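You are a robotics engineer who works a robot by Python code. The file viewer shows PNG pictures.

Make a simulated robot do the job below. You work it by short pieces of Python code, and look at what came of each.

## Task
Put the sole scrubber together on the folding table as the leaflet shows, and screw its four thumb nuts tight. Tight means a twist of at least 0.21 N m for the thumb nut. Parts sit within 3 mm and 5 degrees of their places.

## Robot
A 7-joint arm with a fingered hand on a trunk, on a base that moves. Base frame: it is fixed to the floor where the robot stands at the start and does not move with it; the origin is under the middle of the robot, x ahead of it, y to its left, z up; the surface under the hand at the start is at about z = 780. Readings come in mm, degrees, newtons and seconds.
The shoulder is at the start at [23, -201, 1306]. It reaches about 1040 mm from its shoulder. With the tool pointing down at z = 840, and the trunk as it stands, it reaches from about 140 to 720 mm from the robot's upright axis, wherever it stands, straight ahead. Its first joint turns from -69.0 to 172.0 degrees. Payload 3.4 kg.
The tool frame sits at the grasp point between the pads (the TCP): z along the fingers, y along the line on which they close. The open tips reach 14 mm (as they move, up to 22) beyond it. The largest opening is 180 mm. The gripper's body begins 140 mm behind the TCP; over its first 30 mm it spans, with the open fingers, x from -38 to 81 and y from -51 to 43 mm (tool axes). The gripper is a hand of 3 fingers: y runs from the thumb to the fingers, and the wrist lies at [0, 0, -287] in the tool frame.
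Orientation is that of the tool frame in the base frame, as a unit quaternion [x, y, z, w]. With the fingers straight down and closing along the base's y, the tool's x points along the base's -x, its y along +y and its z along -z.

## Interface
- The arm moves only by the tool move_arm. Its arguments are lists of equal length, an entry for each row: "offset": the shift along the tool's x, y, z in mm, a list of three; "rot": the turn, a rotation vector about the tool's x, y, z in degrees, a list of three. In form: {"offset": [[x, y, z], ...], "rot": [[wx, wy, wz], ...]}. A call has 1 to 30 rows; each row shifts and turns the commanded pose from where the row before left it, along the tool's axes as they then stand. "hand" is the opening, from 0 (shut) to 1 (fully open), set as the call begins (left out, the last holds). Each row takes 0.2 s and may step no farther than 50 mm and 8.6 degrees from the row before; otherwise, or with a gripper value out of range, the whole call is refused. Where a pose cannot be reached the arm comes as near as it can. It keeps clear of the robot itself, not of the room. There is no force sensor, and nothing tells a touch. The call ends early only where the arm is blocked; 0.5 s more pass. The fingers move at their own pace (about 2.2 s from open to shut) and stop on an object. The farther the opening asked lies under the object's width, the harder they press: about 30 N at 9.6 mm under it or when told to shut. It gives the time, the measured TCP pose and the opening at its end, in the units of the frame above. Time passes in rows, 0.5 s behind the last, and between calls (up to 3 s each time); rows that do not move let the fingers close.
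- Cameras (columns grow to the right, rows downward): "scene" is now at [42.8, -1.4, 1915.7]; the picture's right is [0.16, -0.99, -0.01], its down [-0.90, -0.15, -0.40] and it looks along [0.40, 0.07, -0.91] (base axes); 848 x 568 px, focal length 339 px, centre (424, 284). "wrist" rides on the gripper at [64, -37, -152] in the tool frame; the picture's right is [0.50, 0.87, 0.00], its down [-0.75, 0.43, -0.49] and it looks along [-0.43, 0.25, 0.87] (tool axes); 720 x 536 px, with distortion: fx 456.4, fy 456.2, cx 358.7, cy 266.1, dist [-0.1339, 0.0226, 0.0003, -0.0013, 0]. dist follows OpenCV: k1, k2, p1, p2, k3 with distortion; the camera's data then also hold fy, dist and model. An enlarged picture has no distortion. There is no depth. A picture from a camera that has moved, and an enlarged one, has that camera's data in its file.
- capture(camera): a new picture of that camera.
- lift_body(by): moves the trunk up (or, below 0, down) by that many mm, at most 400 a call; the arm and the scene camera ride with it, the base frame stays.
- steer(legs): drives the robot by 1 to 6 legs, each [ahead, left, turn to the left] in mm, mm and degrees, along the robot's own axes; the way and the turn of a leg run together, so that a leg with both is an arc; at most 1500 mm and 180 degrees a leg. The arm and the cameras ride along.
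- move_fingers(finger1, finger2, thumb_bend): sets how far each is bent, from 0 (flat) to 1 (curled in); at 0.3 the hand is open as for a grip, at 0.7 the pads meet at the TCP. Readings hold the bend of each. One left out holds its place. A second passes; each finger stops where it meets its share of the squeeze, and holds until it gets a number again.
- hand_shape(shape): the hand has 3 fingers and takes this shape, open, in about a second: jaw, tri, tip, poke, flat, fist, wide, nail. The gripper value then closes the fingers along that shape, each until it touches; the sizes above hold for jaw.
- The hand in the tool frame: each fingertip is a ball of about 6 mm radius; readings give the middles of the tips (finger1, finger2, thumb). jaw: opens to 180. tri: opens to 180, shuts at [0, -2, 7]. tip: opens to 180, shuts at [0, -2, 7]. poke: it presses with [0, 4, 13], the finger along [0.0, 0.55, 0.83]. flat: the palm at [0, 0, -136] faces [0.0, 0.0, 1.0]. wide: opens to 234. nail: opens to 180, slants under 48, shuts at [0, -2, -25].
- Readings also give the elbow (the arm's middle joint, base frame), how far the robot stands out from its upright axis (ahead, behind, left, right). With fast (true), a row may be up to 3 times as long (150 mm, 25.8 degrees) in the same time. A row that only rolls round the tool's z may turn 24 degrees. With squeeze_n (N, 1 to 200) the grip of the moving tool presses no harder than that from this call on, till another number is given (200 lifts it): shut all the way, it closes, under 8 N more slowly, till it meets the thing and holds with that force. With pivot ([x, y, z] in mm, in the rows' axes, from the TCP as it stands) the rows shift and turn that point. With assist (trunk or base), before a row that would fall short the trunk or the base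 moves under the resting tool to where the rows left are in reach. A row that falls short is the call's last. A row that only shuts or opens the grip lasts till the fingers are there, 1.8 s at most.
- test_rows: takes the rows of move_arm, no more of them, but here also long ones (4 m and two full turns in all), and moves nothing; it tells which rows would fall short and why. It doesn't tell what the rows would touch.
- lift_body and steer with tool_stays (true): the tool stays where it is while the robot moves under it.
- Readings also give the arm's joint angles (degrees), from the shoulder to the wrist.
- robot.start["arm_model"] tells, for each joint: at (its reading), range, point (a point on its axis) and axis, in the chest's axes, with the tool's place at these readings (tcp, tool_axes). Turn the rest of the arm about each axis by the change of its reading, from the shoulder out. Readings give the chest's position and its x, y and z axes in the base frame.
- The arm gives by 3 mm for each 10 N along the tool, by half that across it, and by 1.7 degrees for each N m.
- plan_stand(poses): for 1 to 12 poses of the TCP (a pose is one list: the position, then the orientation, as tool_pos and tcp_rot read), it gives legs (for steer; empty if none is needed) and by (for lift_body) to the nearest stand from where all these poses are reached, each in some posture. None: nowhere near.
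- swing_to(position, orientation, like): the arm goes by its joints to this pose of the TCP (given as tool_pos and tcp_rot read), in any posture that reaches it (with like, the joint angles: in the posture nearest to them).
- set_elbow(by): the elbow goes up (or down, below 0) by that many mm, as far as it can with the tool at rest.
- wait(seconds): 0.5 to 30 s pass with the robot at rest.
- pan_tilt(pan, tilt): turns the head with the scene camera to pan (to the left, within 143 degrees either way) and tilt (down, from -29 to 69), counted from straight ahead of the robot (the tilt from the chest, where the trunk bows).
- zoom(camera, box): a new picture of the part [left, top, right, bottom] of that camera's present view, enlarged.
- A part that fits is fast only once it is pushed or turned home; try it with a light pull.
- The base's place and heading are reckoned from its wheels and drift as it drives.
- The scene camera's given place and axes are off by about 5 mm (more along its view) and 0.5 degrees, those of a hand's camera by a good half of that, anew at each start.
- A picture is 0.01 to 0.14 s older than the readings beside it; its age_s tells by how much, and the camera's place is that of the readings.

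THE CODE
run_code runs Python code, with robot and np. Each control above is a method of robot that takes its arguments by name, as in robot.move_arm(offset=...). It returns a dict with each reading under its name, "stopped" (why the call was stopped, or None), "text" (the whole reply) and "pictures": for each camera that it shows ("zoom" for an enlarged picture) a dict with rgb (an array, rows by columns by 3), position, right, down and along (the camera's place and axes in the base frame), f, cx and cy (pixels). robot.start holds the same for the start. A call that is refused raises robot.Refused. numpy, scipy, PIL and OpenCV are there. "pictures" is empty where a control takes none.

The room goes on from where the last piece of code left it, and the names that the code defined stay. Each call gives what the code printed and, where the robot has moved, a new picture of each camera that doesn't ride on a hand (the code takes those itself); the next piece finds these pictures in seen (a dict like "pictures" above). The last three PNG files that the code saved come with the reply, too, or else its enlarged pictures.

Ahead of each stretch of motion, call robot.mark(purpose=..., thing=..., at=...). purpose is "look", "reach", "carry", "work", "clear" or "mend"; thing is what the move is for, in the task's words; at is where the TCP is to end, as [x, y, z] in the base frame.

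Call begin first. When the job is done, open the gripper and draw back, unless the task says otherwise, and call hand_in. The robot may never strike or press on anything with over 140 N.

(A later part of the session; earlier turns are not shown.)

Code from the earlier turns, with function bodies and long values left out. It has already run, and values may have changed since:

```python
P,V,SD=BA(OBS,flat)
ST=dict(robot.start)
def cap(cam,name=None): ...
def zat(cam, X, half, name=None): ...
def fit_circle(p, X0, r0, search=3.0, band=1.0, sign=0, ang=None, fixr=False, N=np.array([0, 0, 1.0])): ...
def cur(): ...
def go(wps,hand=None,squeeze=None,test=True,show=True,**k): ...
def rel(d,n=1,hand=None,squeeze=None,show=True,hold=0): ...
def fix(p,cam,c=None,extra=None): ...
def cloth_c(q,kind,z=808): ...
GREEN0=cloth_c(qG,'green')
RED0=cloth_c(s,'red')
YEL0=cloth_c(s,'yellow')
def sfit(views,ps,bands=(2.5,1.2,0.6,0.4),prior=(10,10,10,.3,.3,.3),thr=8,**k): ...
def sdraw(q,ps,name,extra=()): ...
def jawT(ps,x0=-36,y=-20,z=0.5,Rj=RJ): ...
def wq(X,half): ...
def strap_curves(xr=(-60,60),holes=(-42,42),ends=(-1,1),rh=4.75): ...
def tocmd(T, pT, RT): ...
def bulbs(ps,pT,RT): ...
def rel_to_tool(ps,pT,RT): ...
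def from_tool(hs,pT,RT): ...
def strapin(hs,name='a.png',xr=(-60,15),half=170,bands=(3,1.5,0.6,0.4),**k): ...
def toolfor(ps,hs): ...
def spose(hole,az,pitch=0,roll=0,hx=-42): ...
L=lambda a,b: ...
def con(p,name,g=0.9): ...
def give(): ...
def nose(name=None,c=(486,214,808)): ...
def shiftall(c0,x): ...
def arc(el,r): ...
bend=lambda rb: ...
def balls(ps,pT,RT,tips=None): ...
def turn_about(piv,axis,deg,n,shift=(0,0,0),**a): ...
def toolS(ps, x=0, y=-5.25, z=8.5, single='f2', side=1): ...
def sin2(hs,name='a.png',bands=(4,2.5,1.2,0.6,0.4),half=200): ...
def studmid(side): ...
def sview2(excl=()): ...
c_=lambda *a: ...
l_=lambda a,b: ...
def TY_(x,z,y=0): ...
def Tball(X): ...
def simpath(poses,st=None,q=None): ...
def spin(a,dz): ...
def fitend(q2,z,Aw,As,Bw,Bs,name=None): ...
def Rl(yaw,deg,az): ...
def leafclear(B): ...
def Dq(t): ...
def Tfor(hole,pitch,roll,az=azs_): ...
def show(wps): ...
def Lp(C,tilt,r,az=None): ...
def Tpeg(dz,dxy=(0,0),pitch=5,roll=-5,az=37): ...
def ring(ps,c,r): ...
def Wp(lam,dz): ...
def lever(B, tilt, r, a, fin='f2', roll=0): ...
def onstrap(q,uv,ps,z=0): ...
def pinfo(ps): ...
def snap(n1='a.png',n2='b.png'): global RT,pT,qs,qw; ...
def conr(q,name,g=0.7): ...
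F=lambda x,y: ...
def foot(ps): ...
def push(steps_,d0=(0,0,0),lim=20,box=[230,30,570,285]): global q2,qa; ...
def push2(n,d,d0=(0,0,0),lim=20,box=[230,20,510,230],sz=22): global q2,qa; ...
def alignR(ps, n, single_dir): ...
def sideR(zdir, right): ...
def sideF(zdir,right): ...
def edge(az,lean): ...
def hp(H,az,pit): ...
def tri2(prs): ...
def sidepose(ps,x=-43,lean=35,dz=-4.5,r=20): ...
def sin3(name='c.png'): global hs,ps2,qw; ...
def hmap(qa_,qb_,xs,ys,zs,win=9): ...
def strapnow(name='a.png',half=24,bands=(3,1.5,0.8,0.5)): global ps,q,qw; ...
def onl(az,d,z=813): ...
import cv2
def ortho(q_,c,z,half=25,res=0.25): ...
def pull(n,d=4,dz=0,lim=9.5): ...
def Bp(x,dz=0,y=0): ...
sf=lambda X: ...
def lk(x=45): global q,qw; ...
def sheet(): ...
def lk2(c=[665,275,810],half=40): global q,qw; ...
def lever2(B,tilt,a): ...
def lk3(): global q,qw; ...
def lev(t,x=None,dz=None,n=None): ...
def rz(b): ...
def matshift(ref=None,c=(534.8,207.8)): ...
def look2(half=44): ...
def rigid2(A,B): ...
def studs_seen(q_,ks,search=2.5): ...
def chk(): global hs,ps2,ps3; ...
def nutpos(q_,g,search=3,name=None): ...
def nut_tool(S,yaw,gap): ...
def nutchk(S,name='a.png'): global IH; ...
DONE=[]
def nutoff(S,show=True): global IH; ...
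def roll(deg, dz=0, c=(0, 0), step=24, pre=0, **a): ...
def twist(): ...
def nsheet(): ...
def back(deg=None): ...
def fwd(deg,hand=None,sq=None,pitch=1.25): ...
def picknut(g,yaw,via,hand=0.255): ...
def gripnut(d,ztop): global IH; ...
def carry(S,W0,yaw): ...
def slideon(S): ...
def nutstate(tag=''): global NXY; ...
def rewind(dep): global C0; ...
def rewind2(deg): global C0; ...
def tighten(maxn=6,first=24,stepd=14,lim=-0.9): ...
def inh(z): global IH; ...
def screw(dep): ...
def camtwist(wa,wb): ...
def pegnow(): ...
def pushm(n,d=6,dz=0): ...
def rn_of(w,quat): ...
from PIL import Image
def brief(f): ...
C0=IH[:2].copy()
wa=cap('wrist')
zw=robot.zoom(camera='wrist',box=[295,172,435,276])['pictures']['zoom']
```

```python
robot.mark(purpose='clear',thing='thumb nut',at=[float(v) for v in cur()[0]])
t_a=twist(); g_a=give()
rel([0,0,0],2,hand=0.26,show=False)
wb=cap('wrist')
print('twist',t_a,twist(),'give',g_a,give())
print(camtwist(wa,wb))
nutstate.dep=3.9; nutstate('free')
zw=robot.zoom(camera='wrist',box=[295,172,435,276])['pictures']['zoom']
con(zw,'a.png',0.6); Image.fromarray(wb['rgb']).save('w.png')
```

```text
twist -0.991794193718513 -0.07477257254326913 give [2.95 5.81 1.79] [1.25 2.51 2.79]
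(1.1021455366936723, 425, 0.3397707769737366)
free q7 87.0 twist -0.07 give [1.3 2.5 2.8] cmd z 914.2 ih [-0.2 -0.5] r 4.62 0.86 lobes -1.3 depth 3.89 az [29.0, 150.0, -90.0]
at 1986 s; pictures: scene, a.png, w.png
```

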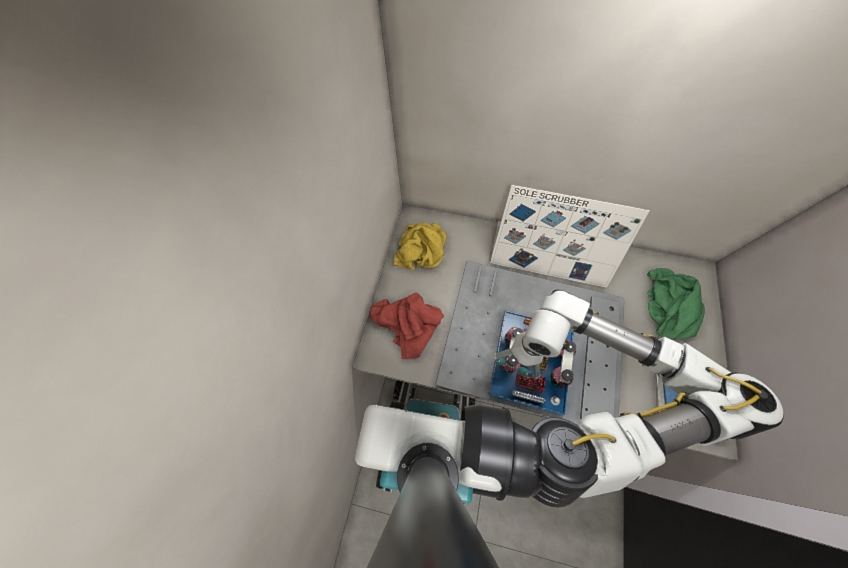

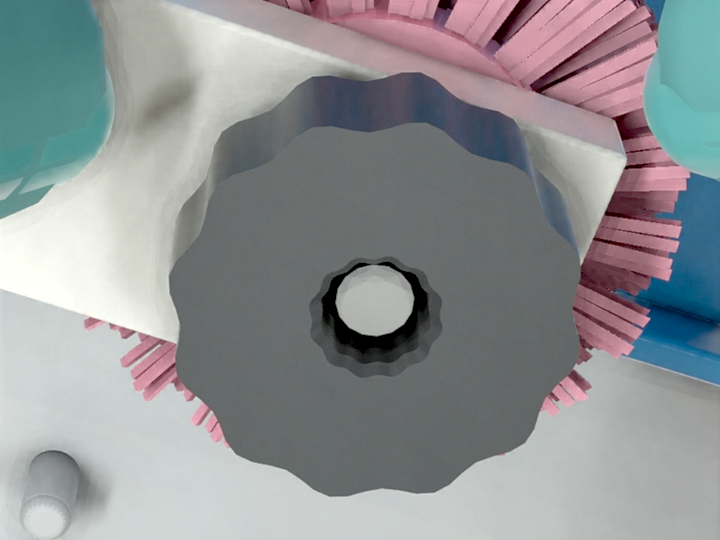

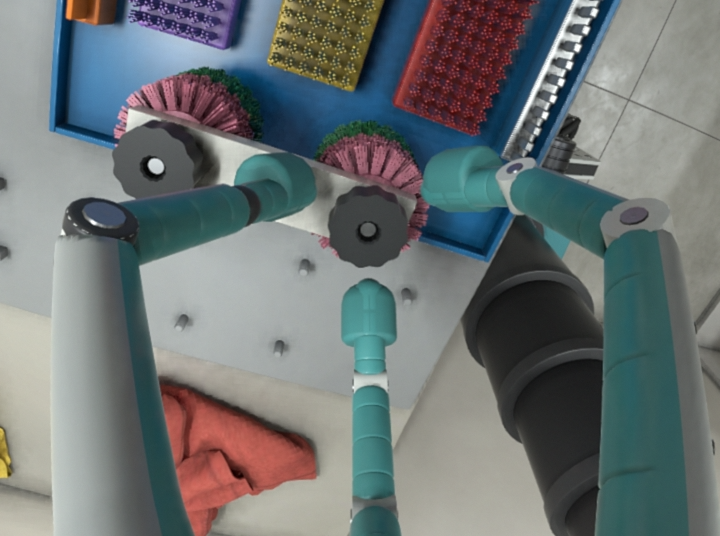

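```python
DONE.append('stNL')
sc=fix(cap('scene'),'scene')
for col in ('yellow','red','green'):
    try: print(col,[v.round(0) for v in cloth_c(sc,col,808)])
    except Exception as e: print(col,e)
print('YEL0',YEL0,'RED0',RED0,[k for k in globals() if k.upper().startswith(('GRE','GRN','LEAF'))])
s0=robot.start['pictures']['scene']
def ortho2(q,z,x0=330,x1=960,y0=-720,y1=480,res=1.5):
    xs=np.arange(x1,x0,-res); ys=np.arange(y1,y0,-res)
    X,Y=np.meshgrid(xs,ys,indexing='ij'); Pw=np.stack([X,Y,np.full_like(X,z)],-1)-np.array(q['position'])
    a=Pw@np.array(q['along']); u=q['f']*(Pw@np.array(q['right']))/a+q['cx']; v=q['f']*(Pw@np.array(q['down']))/a+q['cy']
    return cv2.remap(q['rgb'],u.astype(np.float32),v.astype(np.float32),cv2.INTER_CUBIC)
o0=ortho2(s0,800); o1=ortho2(cap('scene'),800)
Image.fromarray(np.vstack([o0,o1])).save('o.png')
```

```text
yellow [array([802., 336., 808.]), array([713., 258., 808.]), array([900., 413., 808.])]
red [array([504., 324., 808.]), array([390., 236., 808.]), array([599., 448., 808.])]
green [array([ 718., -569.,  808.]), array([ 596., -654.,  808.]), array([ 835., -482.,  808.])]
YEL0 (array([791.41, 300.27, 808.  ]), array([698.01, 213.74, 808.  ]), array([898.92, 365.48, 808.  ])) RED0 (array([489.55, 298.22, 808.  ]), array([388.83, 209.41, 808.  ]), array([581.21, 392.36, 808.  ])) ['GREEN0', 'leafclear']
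at 1986 s; pictures: o.png
```

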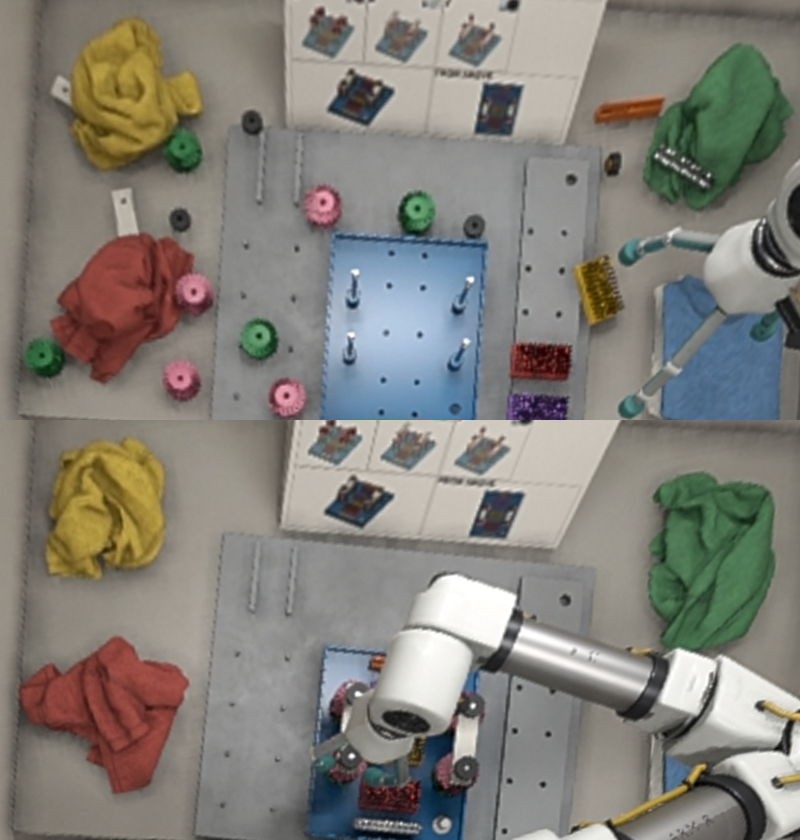

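```python
p,R=cur()
WPS=[(p+[0,0,45],R),(p+[45,-60,110],R),(np.array([520,-330,1040.]),R)]
simpath(WPS)
print(GREEN0)
```

```text
[411. -21. 959.] (73.0, [0.0, 0.0, 0.0]) [ 70.  73. -77. 141. -99.  90.  85.] 0.1 {'right': (279, 'elbow'), 'left': (438, 'wrist'), 'far': (438, 'wrist'), 'table': (296, 'hand')}
[ 456.  -81. 1024.] (73.0, [0.0, 0.0, 0.0]) [ 77.  81. -72. 133. -89.  95.  69.] 0.0 {'right': (258, 'elbow'), 'left': (495, 'wrist'), 'far': (397, 'wrist'), 'table': (361, 'hand')}
[ 520. -330. 1040.] (73.0, [0.0, 0.0, 0.0]) [ 76.  96. -72.  99. -88.  93.  21.] 0.0 {'right': (239, 'elbow'), 'left': (550, 'upper'), 'far': (364, 'wrist'), 'table': (377, 'hand')}
(array([ 736.91, -583.44,  808.  ]), array([ 623.26, -691.26,  808.  ]), array([ 856.  , -473.14,  808.  ]))
at 1986 s; pictures: none, as the robot has not moved
```

```python
robot.mark(purpose='clear',thing='sole scrubber',at=[520,-330,1040])
rel([0,0,45],2,show=False)
go(WPS[1:],hand=0.7,v=40,w=8,blend=25,show=False)
print(ST['tool_pos'],ST['finger_gap'])
z=zat('scene',np.array([450,-100,830.]),62); Image.fromarray(z['rgb']).save('z.png')
s=cap('scene')
l=robot.zoom(camera='scene',box=[485,180,655,293])['pictures']['zoom']; Image.fromarray(l['rgb']).save('l.png')
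w=cap('wrist'); Image.fromarray(w['rgb']).save('w.png')
```

```text
[520.9, -327.7, 1042.4] 127.6
at 1989 s; pictures: scene, z.png, l.png, w.png
```

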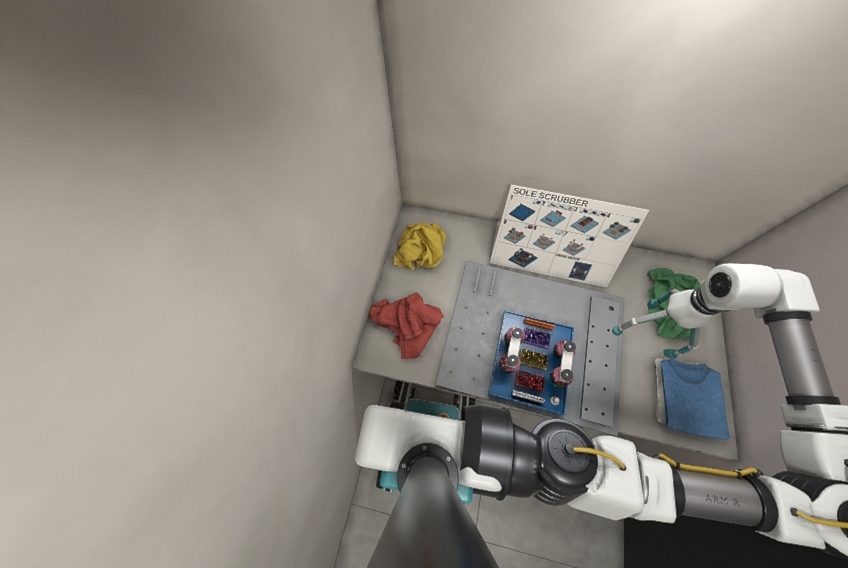

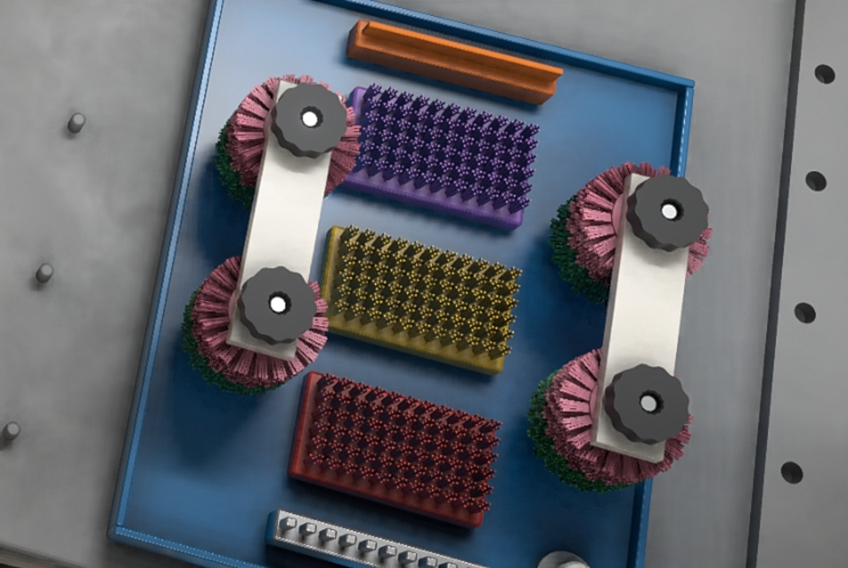

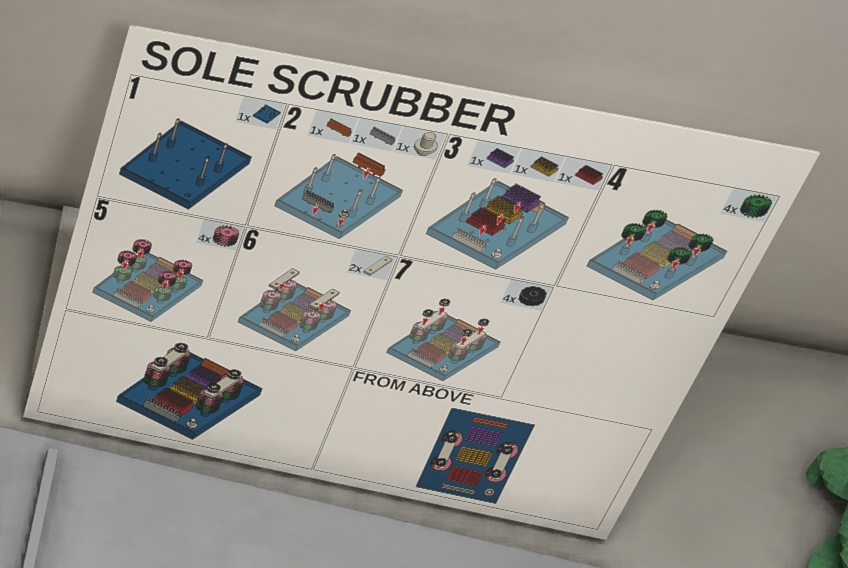

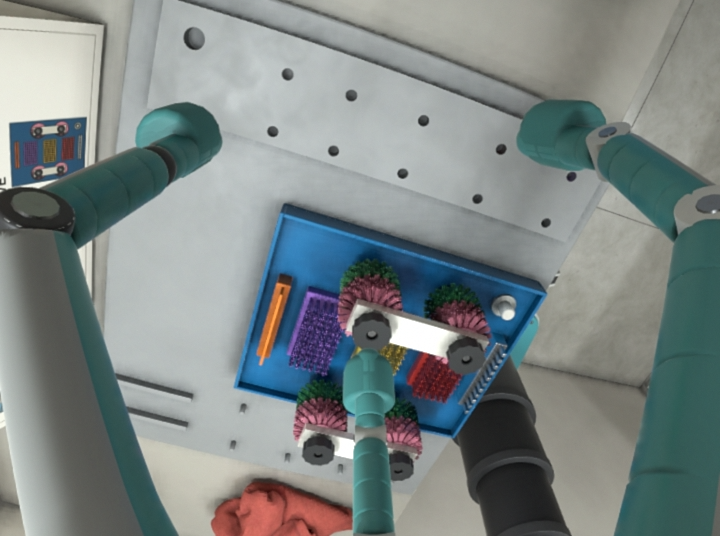

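```python
a=robot.zoom(camera='wrist',box=[410,255,560,415])['pictures']['zoom']; con(a,'a.png',0.75)
b=robot.zoom(camera='wrist',box=[240,240,420,400])['pictures']['zoom']; con(b,'b.png',0.75)
z=zat('scene',np.array([345,-115,810.]),28); Image.fromarray(z['rgb']).save('z.png')
for k in ('stFL','stNL','stFR','stNR'):
    zz=fix(zat('scene',P[k],12),'scene')
    t=fit_circle(zz,P[k],3.0,2.0,sign=-1); c,r_,fr=nutpos(zz,P[k]+[0,0,3.9],2.5)
    print(k,(t[0]-P[k]).round(2),round(t[1],2),'bore-tip',(c-t[0]).round(2),round(r_,2),fr)
```

```text
stFL [ 0.11 -0.15  0.  ] 3.01 bore-tip [-0.2   0.17  3.9 ] 4.98 0.875
stNL [ 0.09 -0.06  0.  ] 3.01 bore-tip [-0.12  0.12  3.9 ] 4.97 0.9722222222222222
stFR [ 0.05 -0.11  0.  ] 3.01 bore-tip [0.03 0.04 3.9 ] 4.78 0.875
stNR [ 0.02 -0.05  0.  ] 3.01 bore-tip [ 0.08 -0.09  3.9 ] 4.71 0.8472222222222222
at 1989 s; pictures: a.png, b.png, z.png
```

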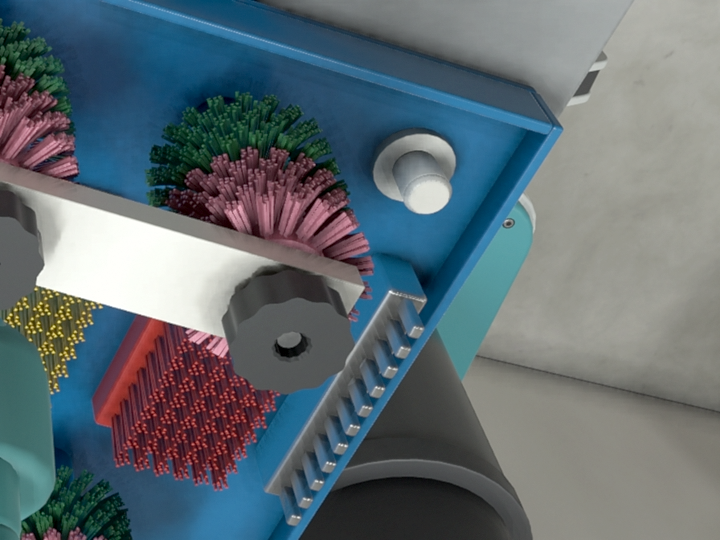

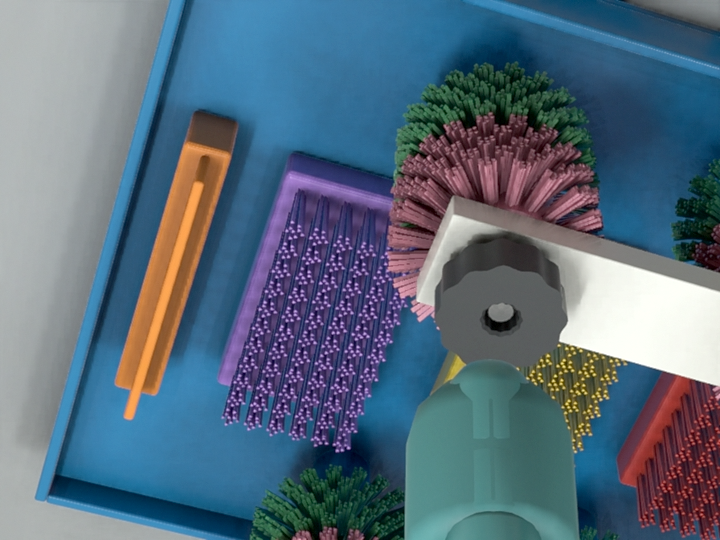

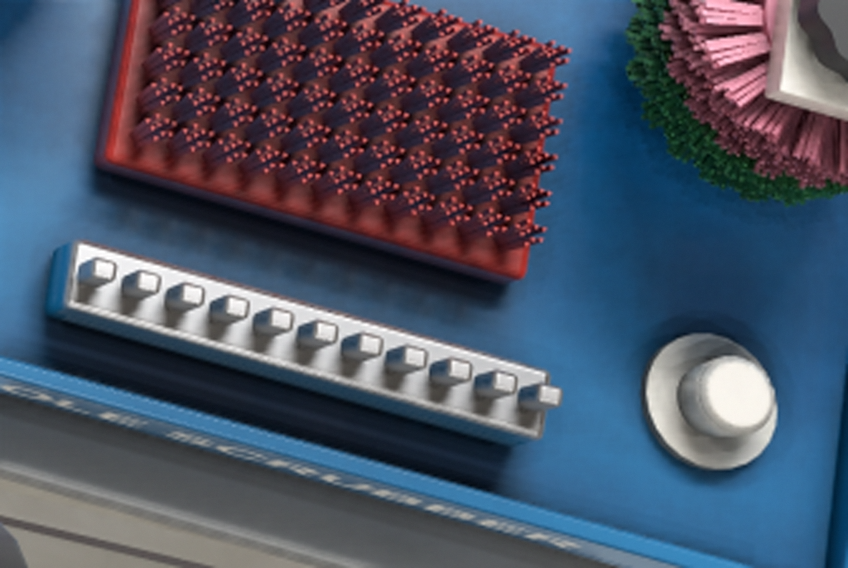

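Request:
hand_in()

```text
Handed in.
```

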